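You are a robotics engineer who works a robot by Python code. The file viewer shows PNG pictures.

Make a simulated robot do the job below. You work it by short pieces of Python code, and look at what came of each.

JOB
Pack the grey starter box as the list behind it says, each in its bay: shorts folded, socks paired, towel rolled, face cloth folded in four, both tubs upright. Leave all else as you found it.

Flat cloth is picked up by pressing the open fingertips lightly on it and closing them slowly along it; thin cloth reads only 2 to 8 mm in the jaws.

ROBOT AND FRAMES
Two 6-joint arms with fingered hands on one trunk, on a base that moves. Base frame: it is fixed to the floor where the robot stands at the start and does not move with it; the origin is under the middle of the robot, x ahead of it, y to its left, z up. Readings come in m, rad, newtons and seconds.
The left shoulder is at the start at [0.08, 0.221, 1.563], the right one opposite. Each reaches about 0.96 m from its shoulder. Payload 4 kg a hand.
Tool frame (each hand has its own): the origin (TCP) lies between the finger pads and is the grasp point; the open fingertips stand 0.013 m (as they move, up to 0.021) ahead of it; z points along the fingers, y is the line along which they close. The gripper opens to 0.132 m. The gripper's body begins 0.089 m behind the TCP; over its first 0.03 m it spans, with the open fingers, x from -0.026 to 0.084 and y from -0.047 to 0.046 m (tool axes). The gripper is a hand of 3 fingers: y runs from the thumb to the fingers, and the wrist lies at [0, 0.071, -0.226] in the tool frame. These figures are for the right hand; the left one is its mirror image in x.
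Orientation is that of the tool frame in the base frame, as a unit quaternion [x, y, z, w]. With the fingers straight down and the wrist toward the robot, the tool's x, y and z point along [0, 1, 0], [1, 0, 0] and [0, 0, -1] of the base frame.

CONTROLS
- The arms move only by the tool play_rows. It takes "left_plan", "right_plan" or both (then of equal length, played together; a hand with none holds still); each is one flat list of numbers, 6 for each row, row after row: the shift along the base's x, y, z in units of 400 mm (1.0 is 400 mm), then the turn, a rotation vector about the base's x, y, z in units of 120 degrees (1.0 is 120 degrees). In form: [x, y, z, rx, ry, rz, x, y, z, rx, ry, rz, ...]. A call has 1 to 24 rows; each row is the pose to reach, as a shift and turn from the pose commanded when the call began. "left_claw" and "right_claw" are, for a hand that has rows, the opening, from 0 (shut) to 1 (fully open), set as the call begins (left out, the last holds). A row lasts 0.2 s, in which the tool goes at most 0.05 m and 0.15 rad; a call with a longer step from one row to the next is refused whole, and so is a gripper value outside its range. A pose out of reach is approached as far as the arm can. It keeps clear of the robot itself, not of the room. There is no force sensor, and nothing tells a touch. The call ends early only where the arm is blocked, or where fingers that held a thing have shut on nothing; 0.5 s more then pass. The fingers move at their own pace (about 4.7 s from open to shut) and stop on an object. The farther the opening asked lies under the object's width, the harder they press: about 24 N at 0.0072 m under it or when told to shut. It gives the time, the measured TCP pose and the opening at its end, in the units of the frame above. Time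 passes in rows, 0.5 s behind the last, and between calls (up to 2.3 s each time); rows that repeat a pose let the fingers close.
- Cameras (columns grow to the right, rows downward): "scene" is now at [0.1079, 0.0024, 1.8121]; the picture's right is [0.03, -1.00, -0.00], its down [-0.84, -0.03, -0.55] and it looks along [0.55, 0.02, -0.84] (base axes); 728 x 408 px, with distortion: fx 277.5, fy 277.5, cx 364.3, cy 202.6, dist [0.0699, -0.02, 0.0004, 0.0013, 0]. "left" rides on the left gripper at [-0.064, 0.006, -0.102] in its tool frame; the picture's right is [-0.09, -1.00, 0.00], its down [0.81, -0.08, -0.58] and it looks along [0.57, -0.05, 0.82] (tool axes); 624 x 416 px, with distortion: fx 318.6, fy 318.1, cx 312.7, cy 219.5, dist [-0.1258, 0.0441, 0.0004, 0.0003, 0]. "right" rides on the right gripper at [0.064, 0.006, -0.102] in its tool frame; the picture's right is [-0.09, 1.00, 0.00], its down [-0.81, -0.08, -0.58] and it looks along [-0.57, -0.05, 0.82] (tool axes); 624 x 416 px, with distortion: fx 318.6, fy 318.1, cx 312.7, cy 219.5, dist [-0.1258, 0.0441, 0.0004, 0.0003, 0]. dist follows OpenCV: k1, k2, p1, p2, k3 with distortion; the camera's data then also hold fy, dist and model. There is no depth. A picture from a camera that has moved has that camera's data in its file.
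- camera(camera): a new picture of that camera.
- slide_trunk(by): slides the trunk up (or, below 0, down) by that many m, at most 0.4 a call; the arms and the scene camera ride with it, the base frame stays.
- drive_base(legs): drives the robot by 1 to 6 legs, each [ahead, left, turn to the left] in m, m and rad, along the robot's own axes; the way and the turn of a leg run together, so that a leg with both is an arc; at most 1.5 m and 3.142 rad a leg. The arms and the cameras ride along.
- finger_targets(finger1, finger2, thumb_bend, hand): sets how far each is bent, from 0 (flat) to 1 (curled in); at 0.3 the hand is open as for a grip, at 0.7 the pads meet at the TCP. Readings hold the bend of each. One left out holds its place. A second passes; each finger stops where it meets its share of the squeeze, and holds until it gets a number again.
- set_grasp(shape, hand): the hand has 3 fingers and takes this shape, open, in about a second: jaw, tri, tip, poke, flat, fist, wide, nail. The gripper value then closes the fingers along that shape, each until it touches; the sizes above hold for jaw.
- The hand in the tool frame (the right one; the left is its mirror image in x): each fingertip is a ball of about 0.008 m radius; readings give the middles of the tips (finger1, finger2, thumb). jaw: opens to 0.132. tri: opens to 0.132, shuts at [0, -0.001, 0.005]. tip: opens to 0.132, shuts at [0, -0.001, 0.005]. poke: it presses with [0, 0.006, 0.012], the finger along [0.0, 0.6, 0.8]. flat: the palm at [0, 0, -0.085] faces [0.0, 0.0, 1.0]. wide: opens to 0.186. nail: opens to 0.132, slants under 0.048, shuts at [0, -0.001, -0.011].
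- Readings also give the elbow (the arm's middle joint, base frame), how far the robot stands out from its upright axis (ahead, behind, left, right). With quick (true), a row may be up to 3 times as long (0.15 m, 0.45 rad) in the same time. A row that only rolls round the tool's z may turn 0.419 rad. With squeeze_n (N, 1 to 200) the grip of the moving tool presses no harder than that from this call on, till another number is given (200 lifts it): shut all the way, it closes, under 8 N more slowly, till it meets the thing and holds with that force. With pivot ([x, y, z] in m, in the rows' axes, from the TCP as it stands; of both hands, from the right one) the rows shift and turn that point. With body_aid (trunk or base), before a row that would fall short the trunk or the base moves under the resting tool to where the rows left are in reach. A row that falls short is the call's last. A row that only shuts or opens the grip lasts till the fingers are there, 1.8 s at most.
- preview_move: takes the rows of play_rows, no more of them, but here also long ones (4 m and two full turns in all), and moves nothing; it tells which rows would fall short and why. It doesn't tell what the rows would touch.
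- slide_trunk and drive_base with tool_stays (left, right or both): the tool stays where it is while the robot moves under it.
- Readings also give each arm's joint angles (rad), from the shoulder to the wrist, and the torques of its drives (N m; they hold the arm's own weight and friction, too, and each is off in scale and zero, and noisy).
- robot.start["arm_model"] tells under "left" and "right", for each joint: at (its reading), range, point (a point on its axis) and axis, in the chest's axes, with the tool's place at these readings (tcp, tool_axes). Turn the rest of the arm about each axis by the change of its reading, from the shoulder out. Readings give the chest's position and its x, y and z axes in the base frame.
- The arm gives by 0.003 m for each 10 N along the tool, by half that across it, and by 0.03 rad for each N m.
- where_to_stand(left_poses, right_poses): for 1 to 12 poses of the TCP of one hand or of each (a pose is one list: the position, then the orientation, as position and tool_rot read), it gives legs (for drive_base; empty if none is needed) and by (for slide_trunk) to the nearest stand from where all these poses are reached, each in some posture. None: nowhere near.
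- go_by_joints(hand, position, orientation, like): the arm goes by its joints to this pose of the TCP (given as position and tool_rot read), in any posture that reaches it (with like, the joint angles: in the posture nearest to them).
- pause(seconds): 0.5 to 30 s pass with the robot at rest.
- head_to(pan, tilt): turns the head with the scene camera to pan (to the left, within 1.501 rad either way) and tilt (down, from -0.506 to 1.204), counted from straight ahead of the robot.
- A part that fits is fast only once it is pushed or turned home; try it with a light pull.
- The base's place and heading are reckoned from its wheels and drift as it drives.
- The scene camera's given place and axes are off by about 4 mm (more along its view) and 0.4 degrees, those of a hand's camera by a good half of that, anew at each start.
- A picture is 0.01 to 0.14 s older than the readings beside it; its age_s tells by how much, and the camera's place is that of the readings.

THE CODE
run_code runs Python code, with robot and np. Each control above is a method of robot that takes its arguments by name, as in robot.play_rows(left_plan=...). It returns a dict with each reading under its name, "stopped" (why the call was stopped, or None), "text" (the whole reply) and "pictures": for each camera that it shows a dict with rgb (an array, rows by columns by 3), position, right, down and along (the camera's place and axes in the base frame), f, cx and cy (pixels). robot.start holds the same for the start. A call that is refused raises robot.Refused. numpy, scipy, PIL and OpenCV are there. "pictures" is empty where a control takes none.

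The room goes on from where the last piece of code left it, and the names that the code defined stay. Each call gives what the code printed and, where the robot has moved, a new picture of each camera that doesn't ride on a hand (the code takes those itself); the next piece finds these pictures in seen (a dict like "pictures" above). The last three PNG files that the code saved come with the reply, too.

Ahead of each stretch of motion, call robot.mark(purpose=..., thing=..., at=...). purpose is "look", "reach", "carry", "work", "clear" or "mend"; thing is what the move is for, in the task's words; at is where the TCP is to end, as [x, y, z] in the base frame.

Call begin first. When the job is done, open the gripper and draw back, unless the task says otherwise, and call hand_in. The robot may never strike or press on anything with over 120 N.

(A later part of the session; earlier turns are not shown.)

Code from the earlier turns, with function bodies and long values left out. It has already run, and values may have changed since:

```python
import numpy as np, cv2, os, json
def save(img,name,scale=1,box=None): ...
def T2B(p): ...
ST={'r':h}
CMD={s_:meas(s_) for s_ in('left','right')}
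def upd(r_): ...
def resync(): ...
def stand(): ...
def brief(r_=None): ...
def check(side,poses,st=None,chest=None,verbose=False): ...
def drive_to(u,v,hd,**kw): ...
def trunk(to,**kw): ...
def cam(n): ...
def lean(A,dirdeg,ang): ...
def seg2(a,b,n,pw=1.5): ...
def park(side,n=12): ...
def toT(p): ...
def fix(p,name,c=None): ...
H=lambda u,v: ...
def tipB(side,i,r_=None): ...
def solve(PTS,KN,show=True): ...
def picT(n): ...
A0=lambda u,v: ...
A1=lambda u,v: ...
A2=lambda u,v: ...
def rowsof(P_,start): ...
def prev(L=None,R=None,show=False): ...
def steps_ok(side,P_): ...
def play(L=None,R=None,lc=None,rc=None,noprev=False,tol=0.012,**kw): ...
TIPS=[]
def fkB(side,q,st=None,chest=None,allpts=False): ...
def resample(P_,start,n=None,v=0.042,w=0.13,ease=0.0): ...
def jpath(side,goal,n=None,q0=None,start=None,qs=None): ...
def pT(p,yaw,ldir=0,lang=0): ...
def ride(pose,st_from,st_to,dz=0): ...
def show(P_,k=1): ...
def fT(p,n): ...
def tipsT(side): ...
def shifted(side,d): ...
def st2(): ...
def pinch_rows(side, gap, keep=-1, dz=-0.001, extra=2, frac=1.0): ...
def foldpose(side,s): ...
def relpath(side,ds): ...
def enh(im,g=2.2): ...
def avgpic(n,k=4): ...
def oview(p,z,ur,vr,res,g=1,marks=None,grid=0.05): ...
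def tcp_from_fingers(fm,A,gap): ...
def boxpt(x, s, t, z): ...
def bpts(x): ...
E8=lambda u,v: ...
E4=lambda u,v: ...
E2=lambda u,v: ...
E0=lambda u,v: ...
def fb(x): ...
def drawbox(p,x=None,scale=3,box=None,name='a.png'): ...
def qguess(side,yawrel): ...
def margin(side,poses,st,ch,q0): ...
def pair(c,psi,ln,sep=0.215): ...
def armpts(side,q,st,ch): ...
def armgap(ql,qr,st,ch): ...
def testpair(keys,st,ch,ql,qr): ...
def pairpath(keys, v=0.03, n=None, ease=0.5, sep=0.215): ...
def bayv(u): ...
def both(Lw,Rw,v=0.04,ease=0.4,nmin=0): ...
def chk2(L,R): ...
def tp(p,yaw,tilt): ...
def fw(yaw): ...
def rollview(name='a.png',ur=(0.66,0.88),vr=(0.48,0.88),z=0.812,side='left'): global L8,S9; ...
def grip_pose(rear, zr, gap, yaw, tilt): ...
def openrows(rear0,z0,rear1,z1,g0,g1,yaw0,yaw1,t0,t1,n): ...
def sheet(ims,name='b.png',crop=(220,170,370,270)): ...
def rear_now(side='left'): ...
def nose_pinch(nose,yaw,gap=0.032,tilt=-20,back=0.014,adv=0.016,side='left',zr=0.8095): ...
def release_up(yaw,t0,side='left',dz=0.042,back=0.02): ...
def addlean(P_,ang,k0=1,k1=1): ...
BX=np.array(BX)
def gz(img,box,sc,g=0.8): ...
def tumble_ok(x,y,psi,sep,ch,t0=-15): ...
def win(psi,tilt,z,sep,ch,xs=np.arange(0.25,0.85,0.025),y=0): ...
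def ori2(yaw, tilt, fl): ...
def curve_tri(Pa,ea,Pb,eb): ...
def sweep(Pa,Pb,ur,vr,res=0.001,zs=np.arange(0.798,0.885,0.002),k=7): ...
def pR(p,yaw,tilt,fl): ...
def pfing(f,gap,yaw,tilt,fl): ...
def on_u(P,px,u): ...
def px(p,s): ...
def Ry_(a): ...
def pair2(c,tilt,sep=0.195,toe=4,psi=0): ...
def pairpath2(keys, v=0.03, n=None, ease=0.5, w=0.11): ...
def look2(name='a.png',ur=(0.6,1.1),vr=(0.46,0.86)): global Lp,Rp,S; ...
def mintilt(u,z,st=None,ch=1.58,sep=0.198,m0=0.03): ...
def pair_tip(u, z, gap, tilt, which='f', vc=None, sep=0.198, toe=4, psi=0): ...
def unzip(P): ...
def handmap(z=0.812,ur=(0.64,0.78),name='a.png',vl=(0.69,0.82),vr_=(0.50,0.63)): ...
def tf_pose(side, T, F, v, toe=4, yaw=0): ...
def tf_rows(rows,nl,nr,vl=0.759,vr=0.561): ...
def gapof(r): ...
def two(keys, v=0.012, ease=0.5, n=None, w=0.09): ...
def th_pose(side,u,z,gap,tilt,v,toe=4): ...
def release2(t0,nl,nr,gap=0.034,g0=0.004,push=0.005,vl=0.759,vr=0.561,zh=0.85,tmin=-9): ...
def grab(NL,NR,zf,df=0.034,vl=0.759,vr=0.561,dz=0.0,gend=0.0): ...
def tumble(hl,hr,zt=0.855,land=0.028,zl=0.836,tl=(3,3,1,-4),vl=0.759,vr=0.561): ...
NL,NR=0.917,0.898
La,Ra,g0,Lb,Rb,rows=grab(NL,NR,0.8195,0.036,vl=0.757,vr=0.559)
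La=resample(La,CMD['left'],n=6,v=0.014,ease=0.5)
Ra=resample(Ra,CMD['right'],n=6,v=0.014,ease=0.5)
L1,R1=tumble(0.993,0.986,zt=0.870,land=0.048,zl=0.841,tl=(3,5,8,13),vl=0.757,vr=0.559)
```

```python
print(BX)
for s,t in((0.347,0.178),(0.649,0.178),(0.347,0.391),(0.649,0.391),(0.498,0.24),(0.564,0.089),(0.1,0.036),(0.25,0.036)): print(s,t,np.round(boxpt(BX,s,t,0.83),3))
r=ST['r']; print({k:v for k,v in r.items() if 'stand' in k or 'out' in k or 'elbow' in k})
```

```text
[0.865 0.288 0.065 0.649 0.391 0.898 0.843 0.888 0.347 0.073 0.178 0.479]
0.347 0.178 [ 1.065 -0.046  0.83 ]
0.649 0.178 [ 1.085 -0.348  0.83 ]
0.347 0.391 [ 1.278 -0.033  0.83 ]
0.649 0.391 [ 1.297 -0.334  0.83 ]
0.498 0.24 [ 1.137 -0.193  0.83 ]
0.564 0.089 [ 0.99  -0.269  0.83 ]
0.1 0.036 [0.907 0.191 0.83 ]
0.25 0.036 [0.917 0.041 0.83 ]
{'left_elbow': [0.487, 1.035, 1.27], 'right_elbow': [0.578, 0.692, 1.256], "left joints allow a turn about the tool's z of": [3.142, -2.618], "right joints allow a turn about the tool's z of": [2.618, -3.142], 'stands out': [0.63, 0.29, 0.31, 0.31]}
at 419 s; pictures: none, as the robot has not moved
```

```python
q0=np.array([-0.3,0,0,1.0,0.2,-1.7,0.2])
# gripping at the table
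for su in (0.493,0.52,0.54):
  for ch in (1.58,1.52):
    print('grip',su,ch,[(t,round(margin('right',[tp([1.03,0.657,0.815],0,t)],(su,0.66,0),ch,q0)[0],2)) for t in (0,3,6,9,12)])
for hd in (0,-10,-20,-30):
  for ch in (1.58,1.52,1.46):
    out=[]
    for t in (0,5,10,15,20,25):
        ms=[margin('right',[tp([u,-0.193,z],3.7,t)],(0.54,0.02,hd),ch,q0)[0] for u,z in((1.14,0.822),(1.15,0.87))]
        out.append((t,round(min(ms),2)))
    print('place',hd,ch,out)
```

```text
grip 0.493 1.58 [(0, np.float64(-0.43)), (3, np.float64(-0.36)), (6, np.float64(-0.3)), (9, np.float64(-0.23)), (12, np.float64(-0.17))]
grip 0.493 1.52 [(0, np.float64(-0.14)), (3, np.float64(-0.07)), (6, np.float64(-0.04)), (9, np.float64(0.1)), (12, np.float64(0.15))]
grip 0.52 1.58 [(0, np.float64(-0.3)), (3, np.float64(-0.24)), (6, np.float64(-0.17)), (9, np.float64(-0.1)), (12, np.float64(-0.04))]
grip 0.52 1.52 [(0, np.float64(-0.01)), (3, np.float64(0.09)), (6, np.float64(0.15)), (9, np.float64(0.19)), (12, np.float64(0.22))]
grip 0.54 1.58 [(0, np.float64(-0.21)), (3, np.float64(-0.14)), (6, np.float64(-0.08)), (9, np.float64(-0.01)), (12, np.float64(0.08))]
grip 0.54 1.52 [(0, np.float64(0.11)), (3, np.float64(0.16)), (6, np.float64(0.2)), (9, np.float64(0.24)), (12, np.float64(0.26))]
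place 0 1.58 [(0, np.float64(-0.49)), (5, np.float64(-0.37)), (10, np.float64(-0.26)), (15, np.float64(-0.14)), (20, np.float64(-0.04)), (25, np.float64(0.09))]
place 0 1.52 [(0, np.float64(-0.21)), (5, np.float64(-0.09)), (10, np.float64(0.06)), (15, np.float64(0.16)), (20, np.float64(0.21)), (25, np.float64(0.27))]
place 0 1.46 [(0, np.float64(-0.11)), (5, np.float64(-0.19)), (10, np.float64(-0.17)), (15, np.float64(-0.08)), (20, np.float64(0.02)), (25, np.float64(0.08))]
place -10 1.58 [(0, np.float64(-0.71)), (5, np.float64(-0.59)), (10, np.float64(-0.48)), (15, np.float64(-0.37)), (20, np.float64(-0.26)), (25, np.float64(-0.16))]
place -10 1.52 [(0, np.float64(-0.43)), (5, np.float64(-0.31)), (10, np.float64(-0.18)), (15, np.float64(-0.06)), (20, np.float64(0.08)), (25, np.float64(0.16))]
place -10 1.46 [(0, np.float64(-0.19)), (5, np.float64(-0.06)), (10, np.float64(0.04)), (15, np.float64(0.06)), (20, np.float64(0.09)), (25, np.float64(0.14))]
place -20 1.58 [(0, np.float64(-0.93)), (5, np.float64(-0.82)), (10, np.float64(-0.71)), (15, np.float64(-0.6)), (20, np.float64(-0.5)), (25, np.float64(-0.4))]
place -20 1.52 [(0, np.float64(-0.66)), (5, np.float64(-0.54)), (10, np.float64(-0.42)), (15, np.float64(-0.3)), (20, np.float64(-0.19)), (25, np.float64(-0.08))]
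place -20 1.46 [(0, np.float64(-0.42)), (5, np.float64(-0.29)), (10, np.float64(-0.17)), (15, np.float64(-0.04)), (20, np.float64(0.1)), (25, np.float64(0.18))]
place -30 1.58 [(0, np.float64(-1.17)), (5, np.float64(-1.06)), (10, np.float64(-0.95)), (15, np.float64(-0.85)), (20, np.float64(-0.75)), (25, np.float64(-0.66))]
place -30 1.52 [(0, np.float64(-0.89)), (5, np.float64(-0.78)), (10, np.float64(-0.66)), (15, np.float64(-0.54)), (20, np.float64(-0.43)), (25, np.float64(-0.33))]
place -30 1.46 [(0, np.float64(-0.66)), (5, np.float64(-0.53)), (10, np.float64(-0.41)), (15, np.float64(-0.29)), (20, np.float64(-0.17)), (25, np.float64(-0.05))]
at 419 s; pictures: none, as the robot has not moved
```

```python
import collections
d=collections.OrderedDict()
for sh,g,tips,b in TIPS:
    if sh=='jaw': d[round(g,2)]=tips
for g in sorted(d): print(g,d[g])
def rel_rows(side,t0,v,g0,push=0.004,n=6):
    T=tipsT(side)[2]; u0,z0=T[0],T[2]-0.001
    rows=[(u0+push*0.3,z0,g0+0.003,t0+1),(u0+push*0.7,z0,g0+0.008,t0+2),(u0+push,z0+0.001,g0+0.0135,t0+3),(u0+push,z0+0.003,g0+0.019,t0+4),(u0+push*0.5,z0+0.009,g0+0.0245,t0+5),(u0-0.002,z0+0.022,g0+0.03,t0+6)]
    return [th_pose(side,*r,v) for r in rows]
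L2=rel_rows('left',13,0.757,0.0126); R2=rel_rows('right',13,0.559,0.001)
Lw=[tp([1.02,0.80,0.90],0,24),tp([0.93,0.92,1.02],0,38)]
Rw=[tp([1.03,0.565,0.895],0,22),tp([0.985,0.657,0.945],0,24)]
L3=resample(Lw,L2[-1],n=10,v=0.03,ease=0.5); R3=resample(Rw,R2[-1],n=10,v=0.03,ease=0.5)
print(len(L3),len(R3)); chk2(L2+L3,R2+R3)
```

```text
0.0 [[0.0123, 0.0073, 0.0043], [-0.0113, 0.0078, 0.0053], [-0.0001, -0.0075, 0.0034]]
0.01 [[-0.0112, 0.0158, 0.0059], [0.0118, 0.0156, 0.0038], [0.0003, -0.0084, 0.0032]]
0.02 [[-0.0118, 0.0096, 0.0014], [0.0116, 0.0117, 0.002], [0.0004, -0.0087, -0.0006]]
0.03 [[-0.0128, 0.0251, 0.0055], [0.0124, 0.025, 0.0047], [0.0, -0.0257, 0.0048]]
0.04 [[0.0127, 0.0247, 0.006], [-0.012, 0.0251, 0.0055], [0.0001, -0.0264, 0.0042]]
0.05 [[-0.0125, 0.0302, 0.005], [0.0114, 0.0298, 0.0049], [0.0, -0.0312, 0.0035]]
0.06 [[-0.0129, 0.0353, 0.0051], [0.0125, 0.0359, 0.0053], [-0.0004, -0.0368, 0.0046]]
0.07 [[-0.0114, 0.0445, 0.0052], [0.0118, 0.0454, 0.0046], [0.0003, -0.0462, 0.0037]]
0.08 [[-0.012, 0.0479, 0.0042], [0.0118, 0.0488, 0.0053], [0.0003, -0.0497, 0.0038]]
12 10
left worst 0.0 jump 0.13 min [-0.23 -0.29  0.    0.59 -0.01 -1.81 -0.14] max [ 0.14  0.5   0.    2.06  0.15 -1.52  0.19]
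right worst 0.0 jump 0.11 min [-0.52  0.15  0.    0.72  0.09 -1.82  0.15] max [-0.21  0.42  0.    1.43  0.15 -1.56  0.54]
arm gap 0.042 rows 18
at 419 s; pictures: none, as the robot has not moved
```

```python
R3=resample(Rw,R2[-1],n=len(L3),v=0.03,ease=0.5)
robot.mark(purpose="clear",thing="orange towel",at=[float(x) for x in R3[-1][0]])
play(L2+L3,R2+R3,0.05/0.132,0.112/0.132); brief()
cam('left'); Lp=fT(avgpic('left',2),'left'); Rp=fT(avgpic('right',3),'right'); S=fT(avgpic('scene',6),'scene')
save(gz(Rp['rgb'],(0,0,624,416),2),'a.png'); save(oview(S,0.815,(0.85,1.2),(0.46,0.86),0.0005,1.15),'b.png'); save(oview(Rp,0.815,(0.93,1.13),(0.5,0.8),0.0003,1.0),'c.png')
```

```text
t 422.9 stopped None stand [0.493 0.66  0.344] chest 1.5803
  left T [0.931 0.92  1.019] err [ 1.   0.4 -1.2] rot 0.2 gap 0.0504 q [ 0.13 -0.28  0.    2.05 -0.01 -1.81 -0.13]
  right T [0.986 0.657 0.945] err [ 0.5  0.5 -0.4] rot 0.5 gap 0.1119 q [-0.51  0.16  0.    1.42  0.14 -1.82  0.54]
at 423 s; pictures: scene, a.png, b.png, c.png
```

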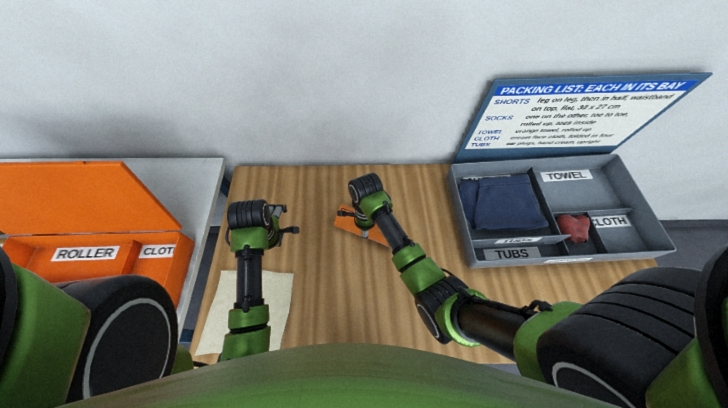

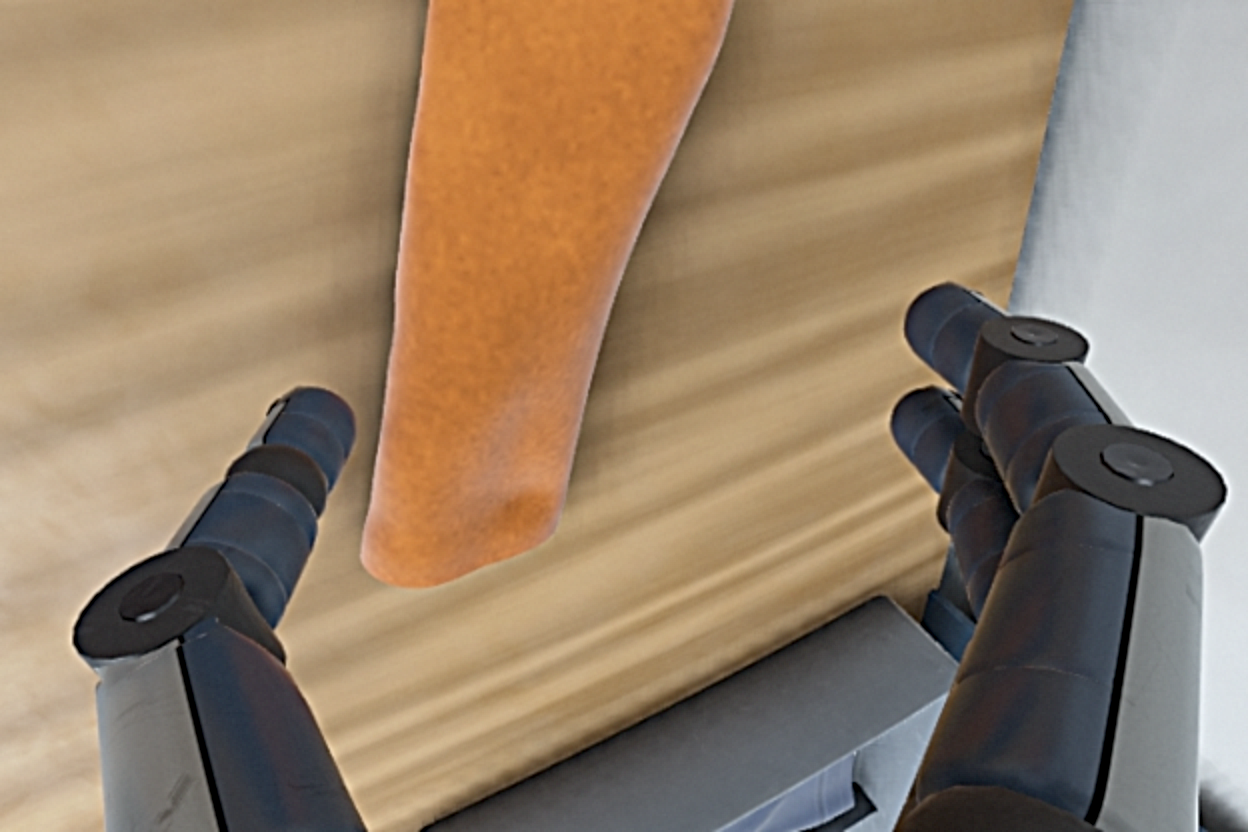

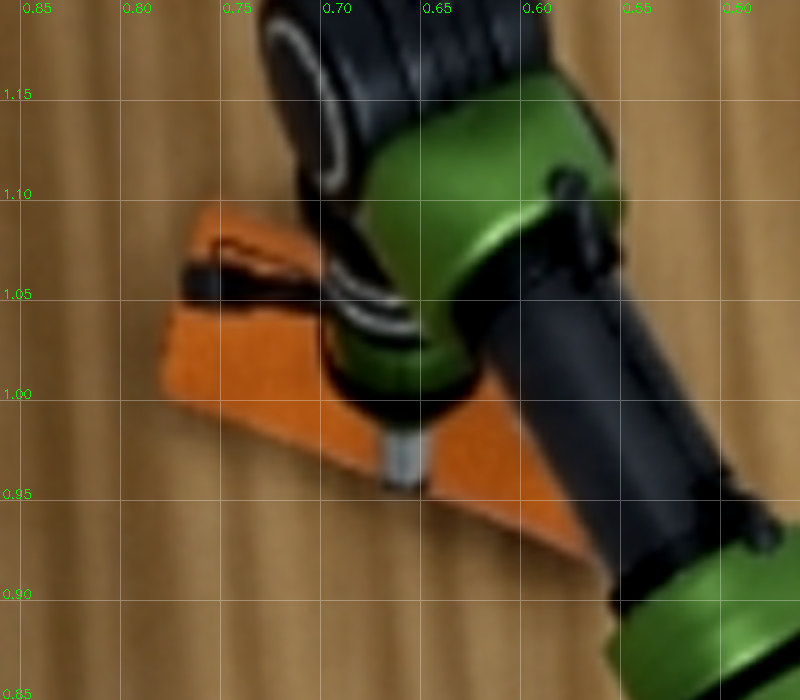

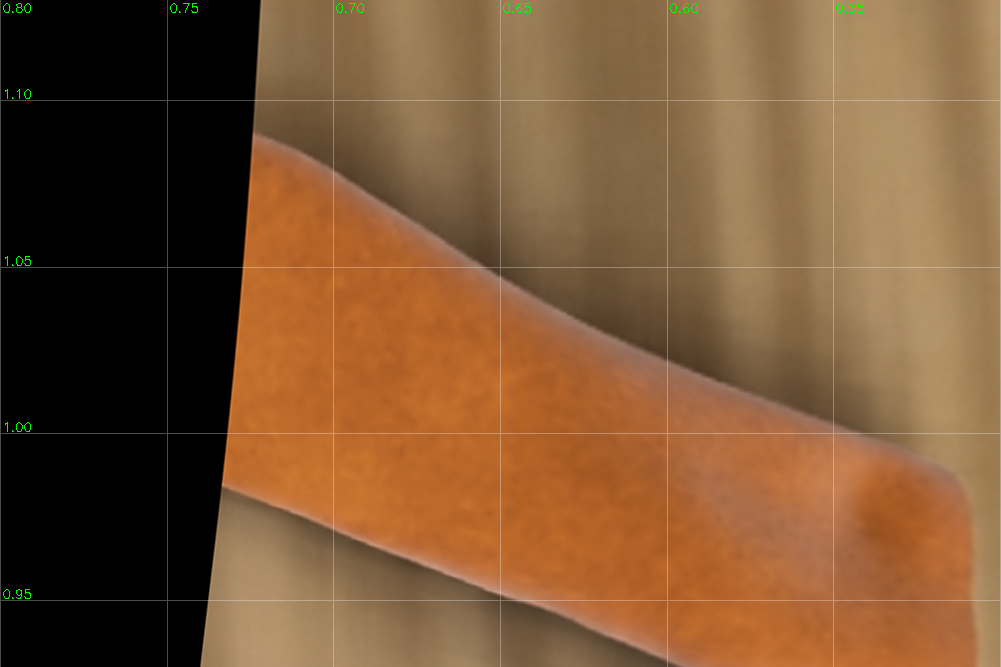

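```python
save(gz(Lp['rgb'],(0,0,624,416),2),'a.png'); save(gz(S['rgb'],(310,170,430,270),9),'b.png'); save(oview(Rp,0.815,(0.86,1.13),(0.48,0.76),0.0003,1.3),'c.png')
```

```text
at 423 s; pictures: a.png, b.png, c.png
```

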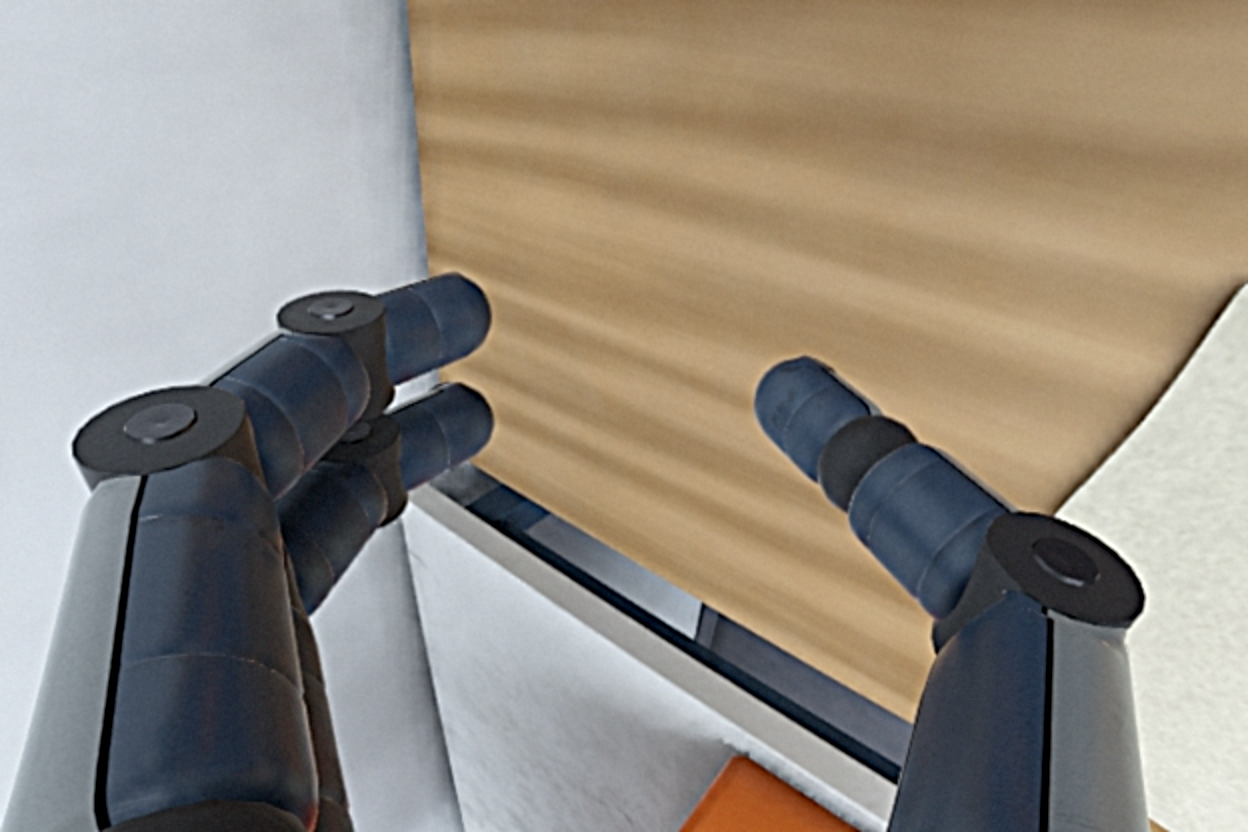

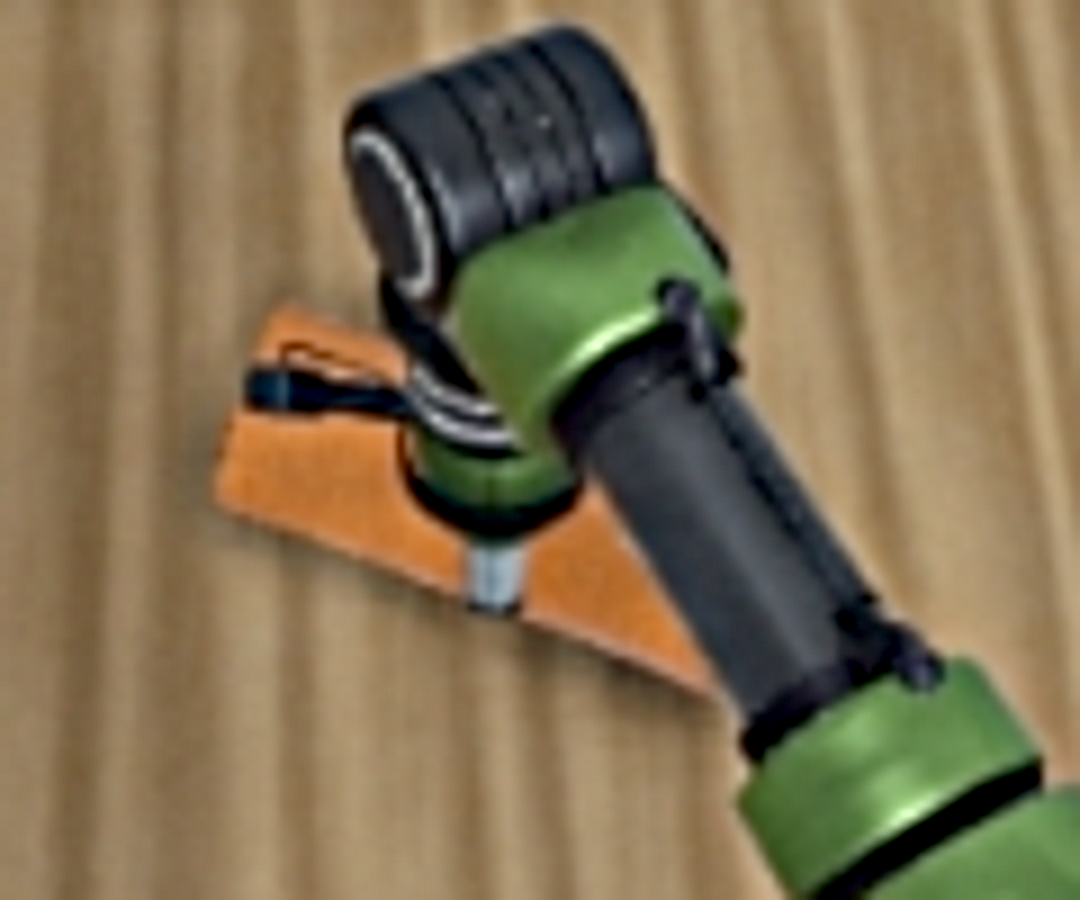

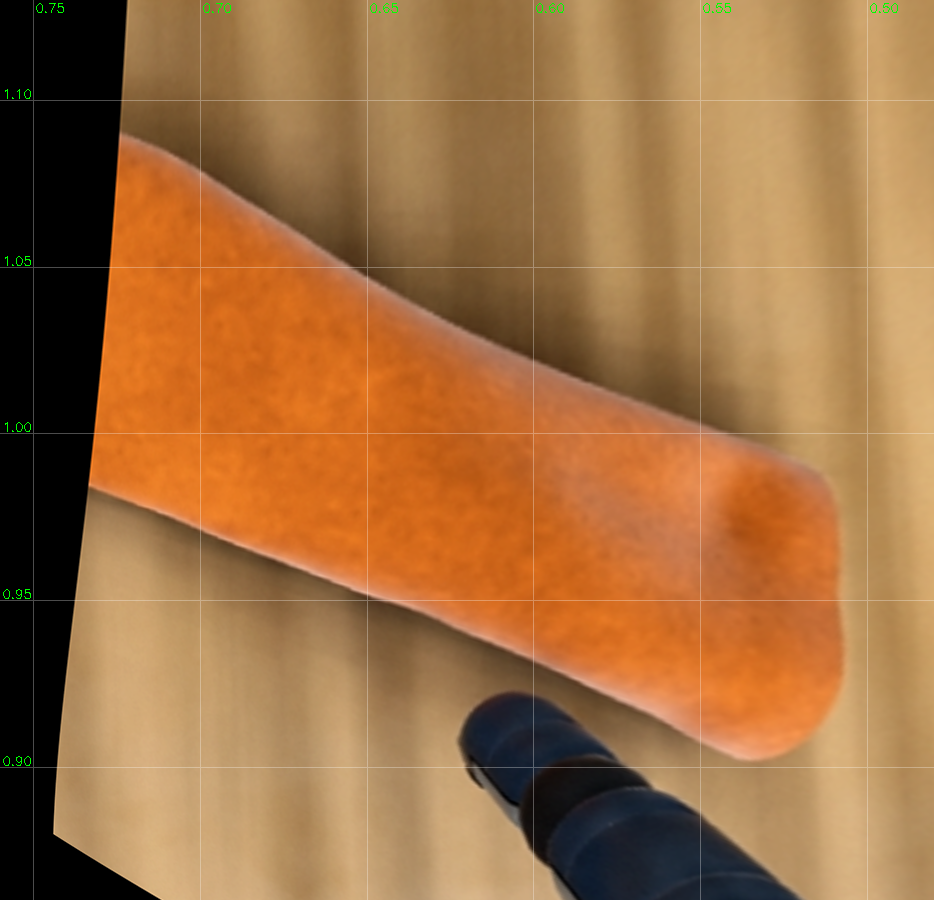

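```python
st=stand()
for ch in (1.58,1.55,1.53,1.52,1.51):
    print('grip',ch,[(t,float(round(margin('right',[tp([0.997,0.648,0.814],-21,t)],st,ch,q0)[0],2))) for t in (0,3,6,9,12)])
for ch in (1.54,1.53,1.52,1.51,1.5):
    print('place',ch,[(t,float(round(min(margin('right',[tp([u,-0.193,z],3.7,t)],(0.54,0.02,0),ch,q0)[0] for u,z in((1.135,0.822),(1.15,0.85))),2))) for t in (5,8,10,12,15,20)])
for z in (0.86,0.9,0.95,1.0):
    print(z,[(t,float(round(margin('right',[tp([1.05,-0.15,z],3.7,t)],(0.54,0.02,0),1.52,q0)[0],2))) for t in (10,15,20,25,30,35,40)])
```

```text
grip 1.58 [(0, -0.19), (3, -0.13), (6, -0.07), (9, -0.02), (12, 0.05)]
grip 1.55 [(0, -0.04), (3, 0.04), (6, 0.11), (9, 0.15), (12, 0.18)]
grip 1.53 [(0, 0.09), (3, 0.14), (6, 0.18), (9, 0.21), (12, 0.23)]
grip 1.52 [(0, 0.13), (3, 0.17), (6, 0.21), (9, 0.23), (12, 0.26)]
grip 1.51 [(0, 0.16), (3, 0.2), (6, 0.23), (9, 0.26), (12, 0.28)]
place 1.54 [(5, -0.15), (8, -0.08), (10, -0.03), (12, 0.03), (15, 0.11), (20, 0.19)]
place 1.53 [(5, -0.11), (8, -0.03), (10, 0.03), (12, 0.09), (15, 0.15), (20, 0.21)]
place 1.52 [(5, -0.06), (8, 0.02), (10, 0.09), (12, 0.13), (15, 0.18), (20, 0.24)]
place 1.51 [(5, -0.02), (8, 0.09), (10, 0.13), (12, 0.16), (15, 0.2), (20, 0.25)]
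place 1.5 [(5, 0.05), (8, 0.13), (10, 0.15), (12, 0.15), (15, 0.17), (20, 0.21)]
0.86 [(10, -0.02), (15, 0.05), (20, 0.13), (25, 0.21), (30, 0.3), (35, 0.4), (40, 0.5)]
0.9 [(10, -0.27), (15, -0.13), (20, 0.01), (25, 0.09), (30, 0.18), (35, 0.28), (40, 0.39)]
0.95 [(10, -0.55), (15, -0.4), (20, -0.25), (25, -0.1), (30, 0.04), (35, 0.13), (40, 0.24)]
1.0 [(10, -0.8), (15, -0.64), (20, -0.49), (25, -0.33), (30, -0.18), (35, -0.02), (40, 0.09)]
at 423 s; pictures: none, as the robot has not moved
```

```python
G=tp([0.997,0.648,0.8165],-21,0)
robot.mark(purpose="reach",thing="orange towel roll",at=[float(x) for x in G[0]])
trunk(1.52); cam('right'); resync(); brief()
R1=resample([tp([0.994,0.649,0.853],-19,9),tp([0.997,0.648,0.832],-21,2),G],CMD['right'],v=0.016,w=0.09,ease=0.5)
check('right',R1); print(len(R1))
play(None,R1); brief()
Rp=fT(avgpic('right',3),'right'); S=fT(avgpic('scene',6),'scene')
save(gz(Rp['rgb'],(0,0,624,416),2),'a.png'); save(oview(S,0.815,(0.85,1.2),(0.46,0.86),0.0005,1.15),'b.png'); print(tipsT('right'))
```

```text
t 424.4 stopped None stand [0.493 0.66  0.344] chest 1.5204
  left T [0.931 0.92  0.959] err [0. 0. 0.] rot 0.0 gap 0.0504 q [ 0.13 -0.28  0.    2.05 -0.01 -1.81 -0.13]
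  right T [0.985 0.658 0.884] err [0. 0. 0.] rot 0.0 gap 0.1119 q [-0.51  0.16  0.    1.42  0.14 -1.82  0.54]
right worst 0.0 jump 0.15 min [-0.51  0.17  0.    0.64  0.16 -1.83  0.57] max [-0.36  0.52  0.    1.4   0.45 -1.71  0.76]
10
t 426.8 stopped None stand [0.493 0.66  0.344] chest 1.5203
  left T [0.931 0.92  0.959] err [-0.  -0.1 -0.4] rot 0.0 gap 0.0504 q [ 0.13 -0.28  0.    2.05 -0.01 -1.81 -0.13]
  right T [0.997 0.647 0.816] err [ 0.4 -0.5 -0.2] rot 0.3 gap 0.1119 q [-0.35  0.52  0.    0.64  0.45 -1.71  0.66]
[array([1.061, 0.636, 0.811]), array([1.052, 0.613, 0.811]), array([0.936, 0.671, 0.812])]
at 427 s; pictures: scene, a.png, b.png
```

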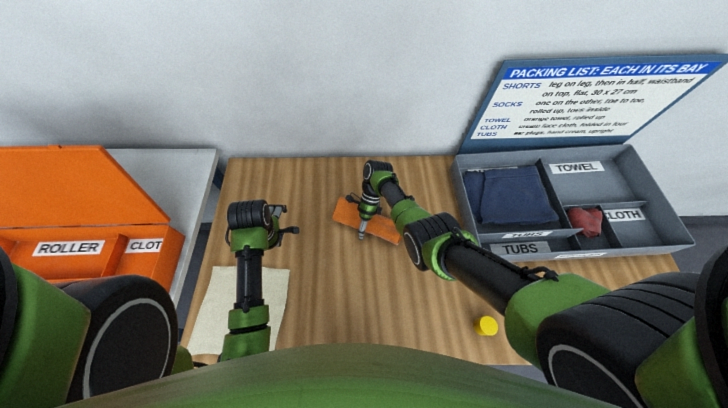

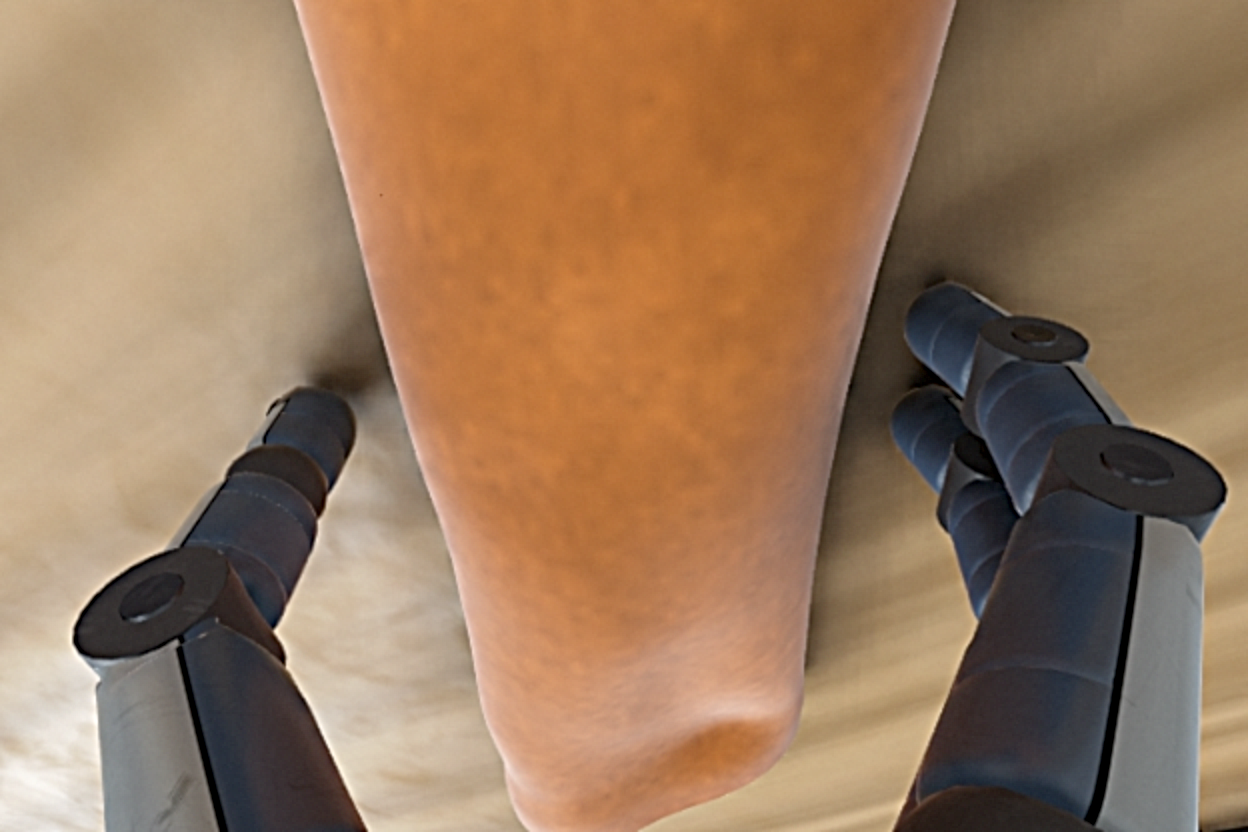

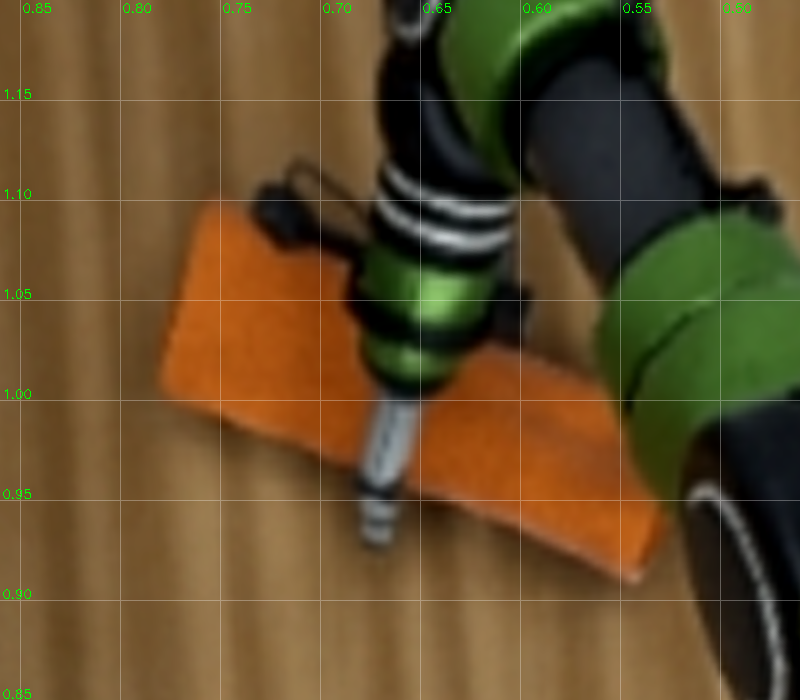

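```python
G2=tp([0.997,0.648,0.8148],-21,0)
play(None,[G2]*13,None,0.036/0.132); brief()
Rp=fT(avgpic('right',3),'right'); S=fT(avgpic('scene',6),'scene')
save(gz(Rp['rgb'],(0,0,624,416),2),'a.png'); save(oview(S,0.815,(0.85,1.2),(0.46,0.86),0.0005,1.15),'b.png'); print(tipsT('right'))
```

```text
t 429.6 stopped None stand [0.493 0.66  0.344] chest 1.5204
  left T [0.931 0.92  0.959] err [-0.1 -0.1 -0.4] rot 0.0 gap 0.0504 q [ 0.13 -0.28  0.    2.05 -0.01 -1.81 -0.13]
  right T [0.998 0.648 0.815] err [0.7 0.1 0.2] rot 0.2 gap 0.0204 q [-0.35  0.53  0.    0.62  0.44 -1.7   0.65]
[array([1.018, 0.653, 0.81 ]), array([1.012, 0.63 , 0.81 ]), array([0.981, 0.654, 0.812])]
at 430 s; pictures: scene, a.png, b.png
```

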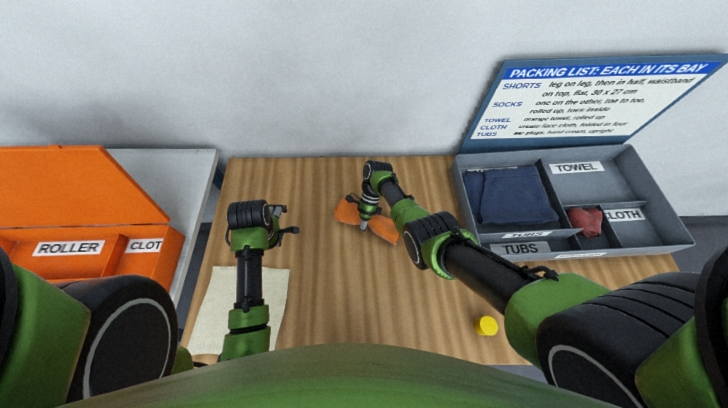

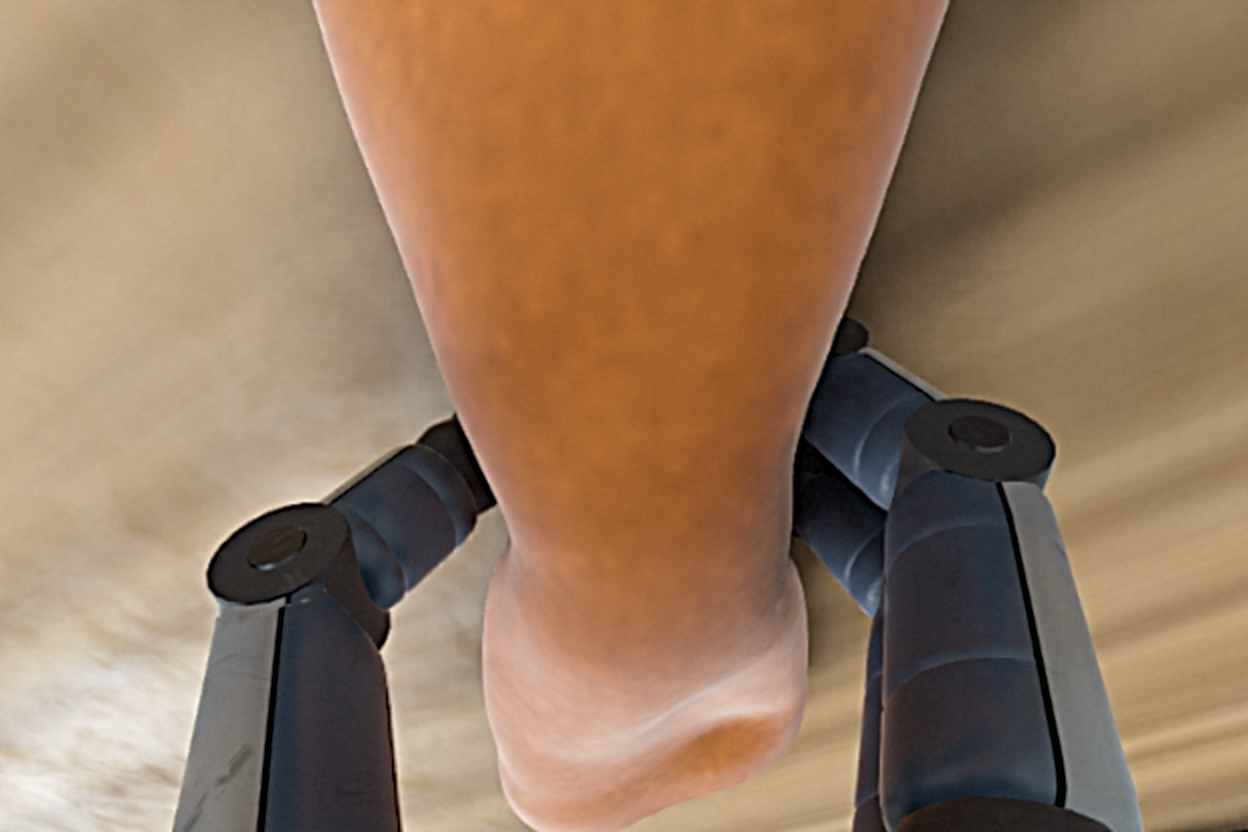

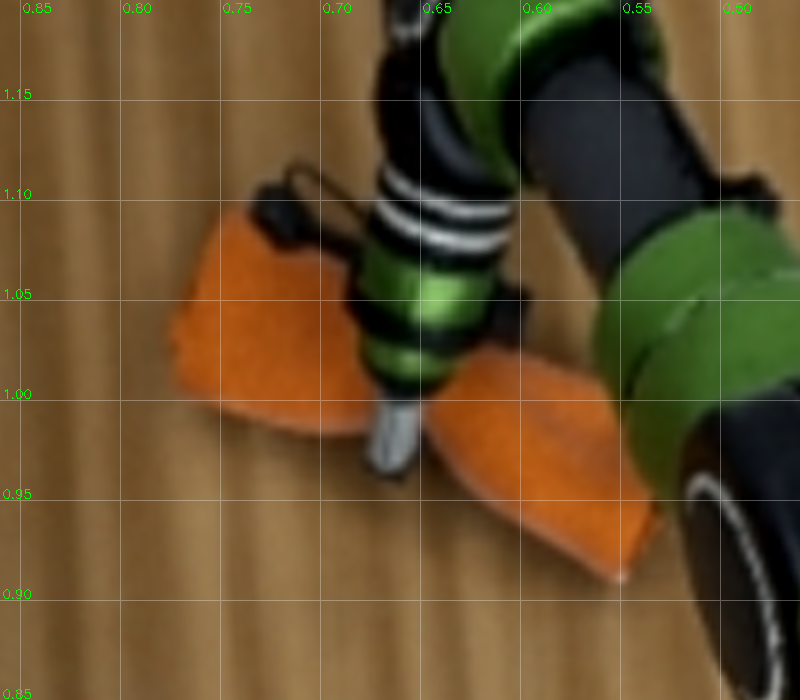

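```python
Rw=[tp([0.997,0.648,0.84],-21,5),tp([1.0,0.60,0.875],-12,14),tp([1.01,0.52,0.89],0,19)]
R1=resample(Rw,CMD['right'],v=0.02,w=0.08,ease=0.6)
check('right',R1); print(len(R1))
robot.mark(purpose="carry",thing="orange towel roll to the TOWEL bay",at=[float(x) for x in T2B([1.135,-0.193,0.825])])
play(None,R1); brief()
Rp=fT(avgpic('right',3),'right'); S=fT(avgpic('scene',6),'scene')
save(gz(Rp['rgb'],(0,0,624,416),2),'a.png'); save(gz(S['rgb'],(340,150,480,270),7),'b.png'); print(tipsT('right'))
```

```text
right worst 0.0 jump 0.13 min [-0.38  0.14  0.    0.74  0.07 -1.96  0.2 ] max [-0.18  0.48  0.    1.46  0.44 -1.73  0.74]
12
t 432.4 stopped None stand [0.493 0.66  0.344] chest 1.5203
  left T [0.931 0.92  0.959] err [-0.1 -0.5 -0.3] rot 0.2 gap 0.0504 q [ 0.13 -0.28  0.    2.05 -0.01 -1.81 -0.13]
  right T [1.01  0.519 0.89 ] err [ 0.1 -0.6 -0.3] rot 0.3 gap 0.0195 q [-0.18  0.14  0.    1.46  0.07 -1.96  0.2 ]
[array([1.028, 0.532, 0.89 ]), array([1.03 , 0.508, 0.891]), array([0.993, 0.518, 0.88 ])]
at 433 s; pictures: scene, a.png, b.png
```

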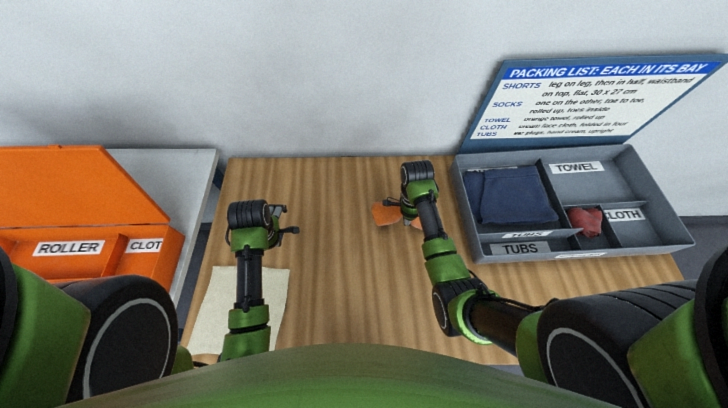

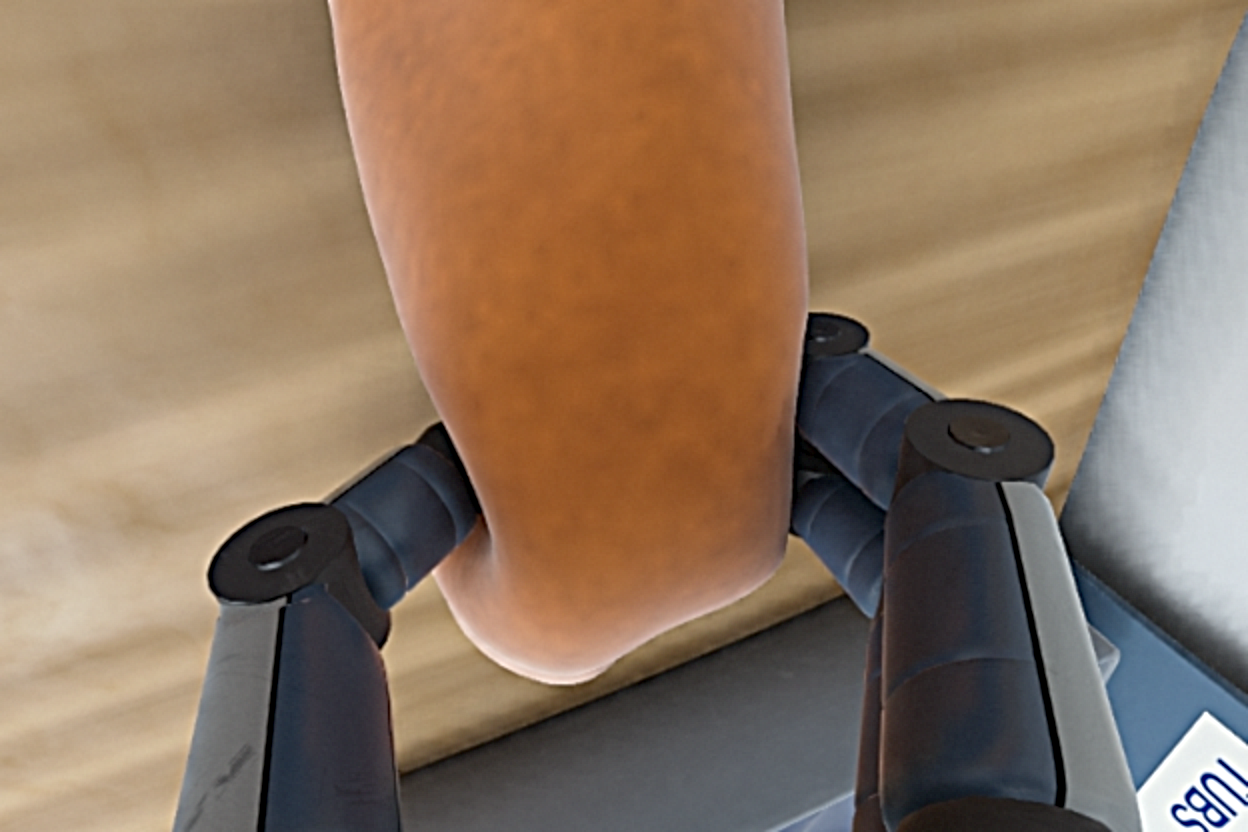

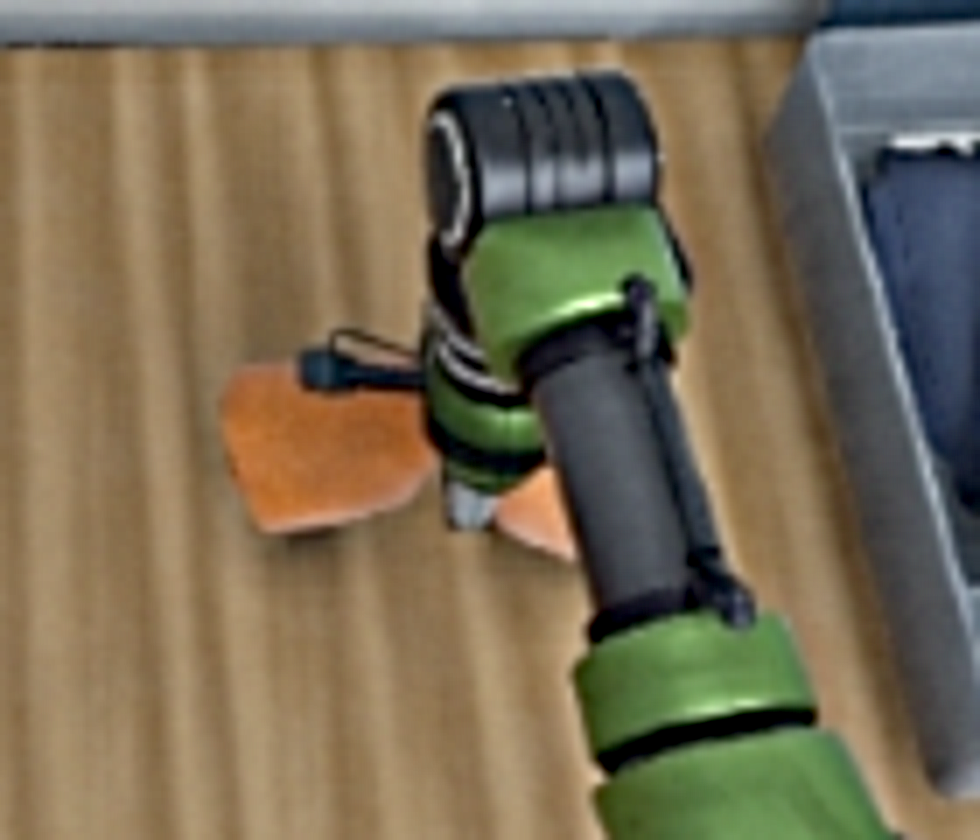

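```python
r=trunk(1.655); print(r['stopped']); cam('right'); resync(); brief()
Rp=fT(avgpic('right',3),'right'); S=fT(avgpic('scene',6),'scene')
save(gz(Rp['rgb'],(0,0,624,416),2),'a.png'); save(gz(S['rgb'],(340,150,480,270),7),'b.png'); print(tipsT('right'))
```

```text
None
t 433.9 stopped None stand [0.493 0.66  0.344] chest 1.5876
  left T [0.93  0.921 1.026] err [0. 0. 0.] rot 0.0 gap 0.0504 q [ 0.13 -0.28  0.    2.05 -0.01 -1.81 -0.13]
  right T [1.01  0.519 0.957] err [0. 0. 0.] rot 0.0 gap 0.0195 q [-0.18  0.14  0.    1.46  0.07 -1.96  0.2 ]
[array([1.028, 0.531, 0.957]), array([1.03 , 0.508, 0.958]), array([0.993, 0.518, 0.946])]
at 434 s; pictures: scene, a.png, b.png
```

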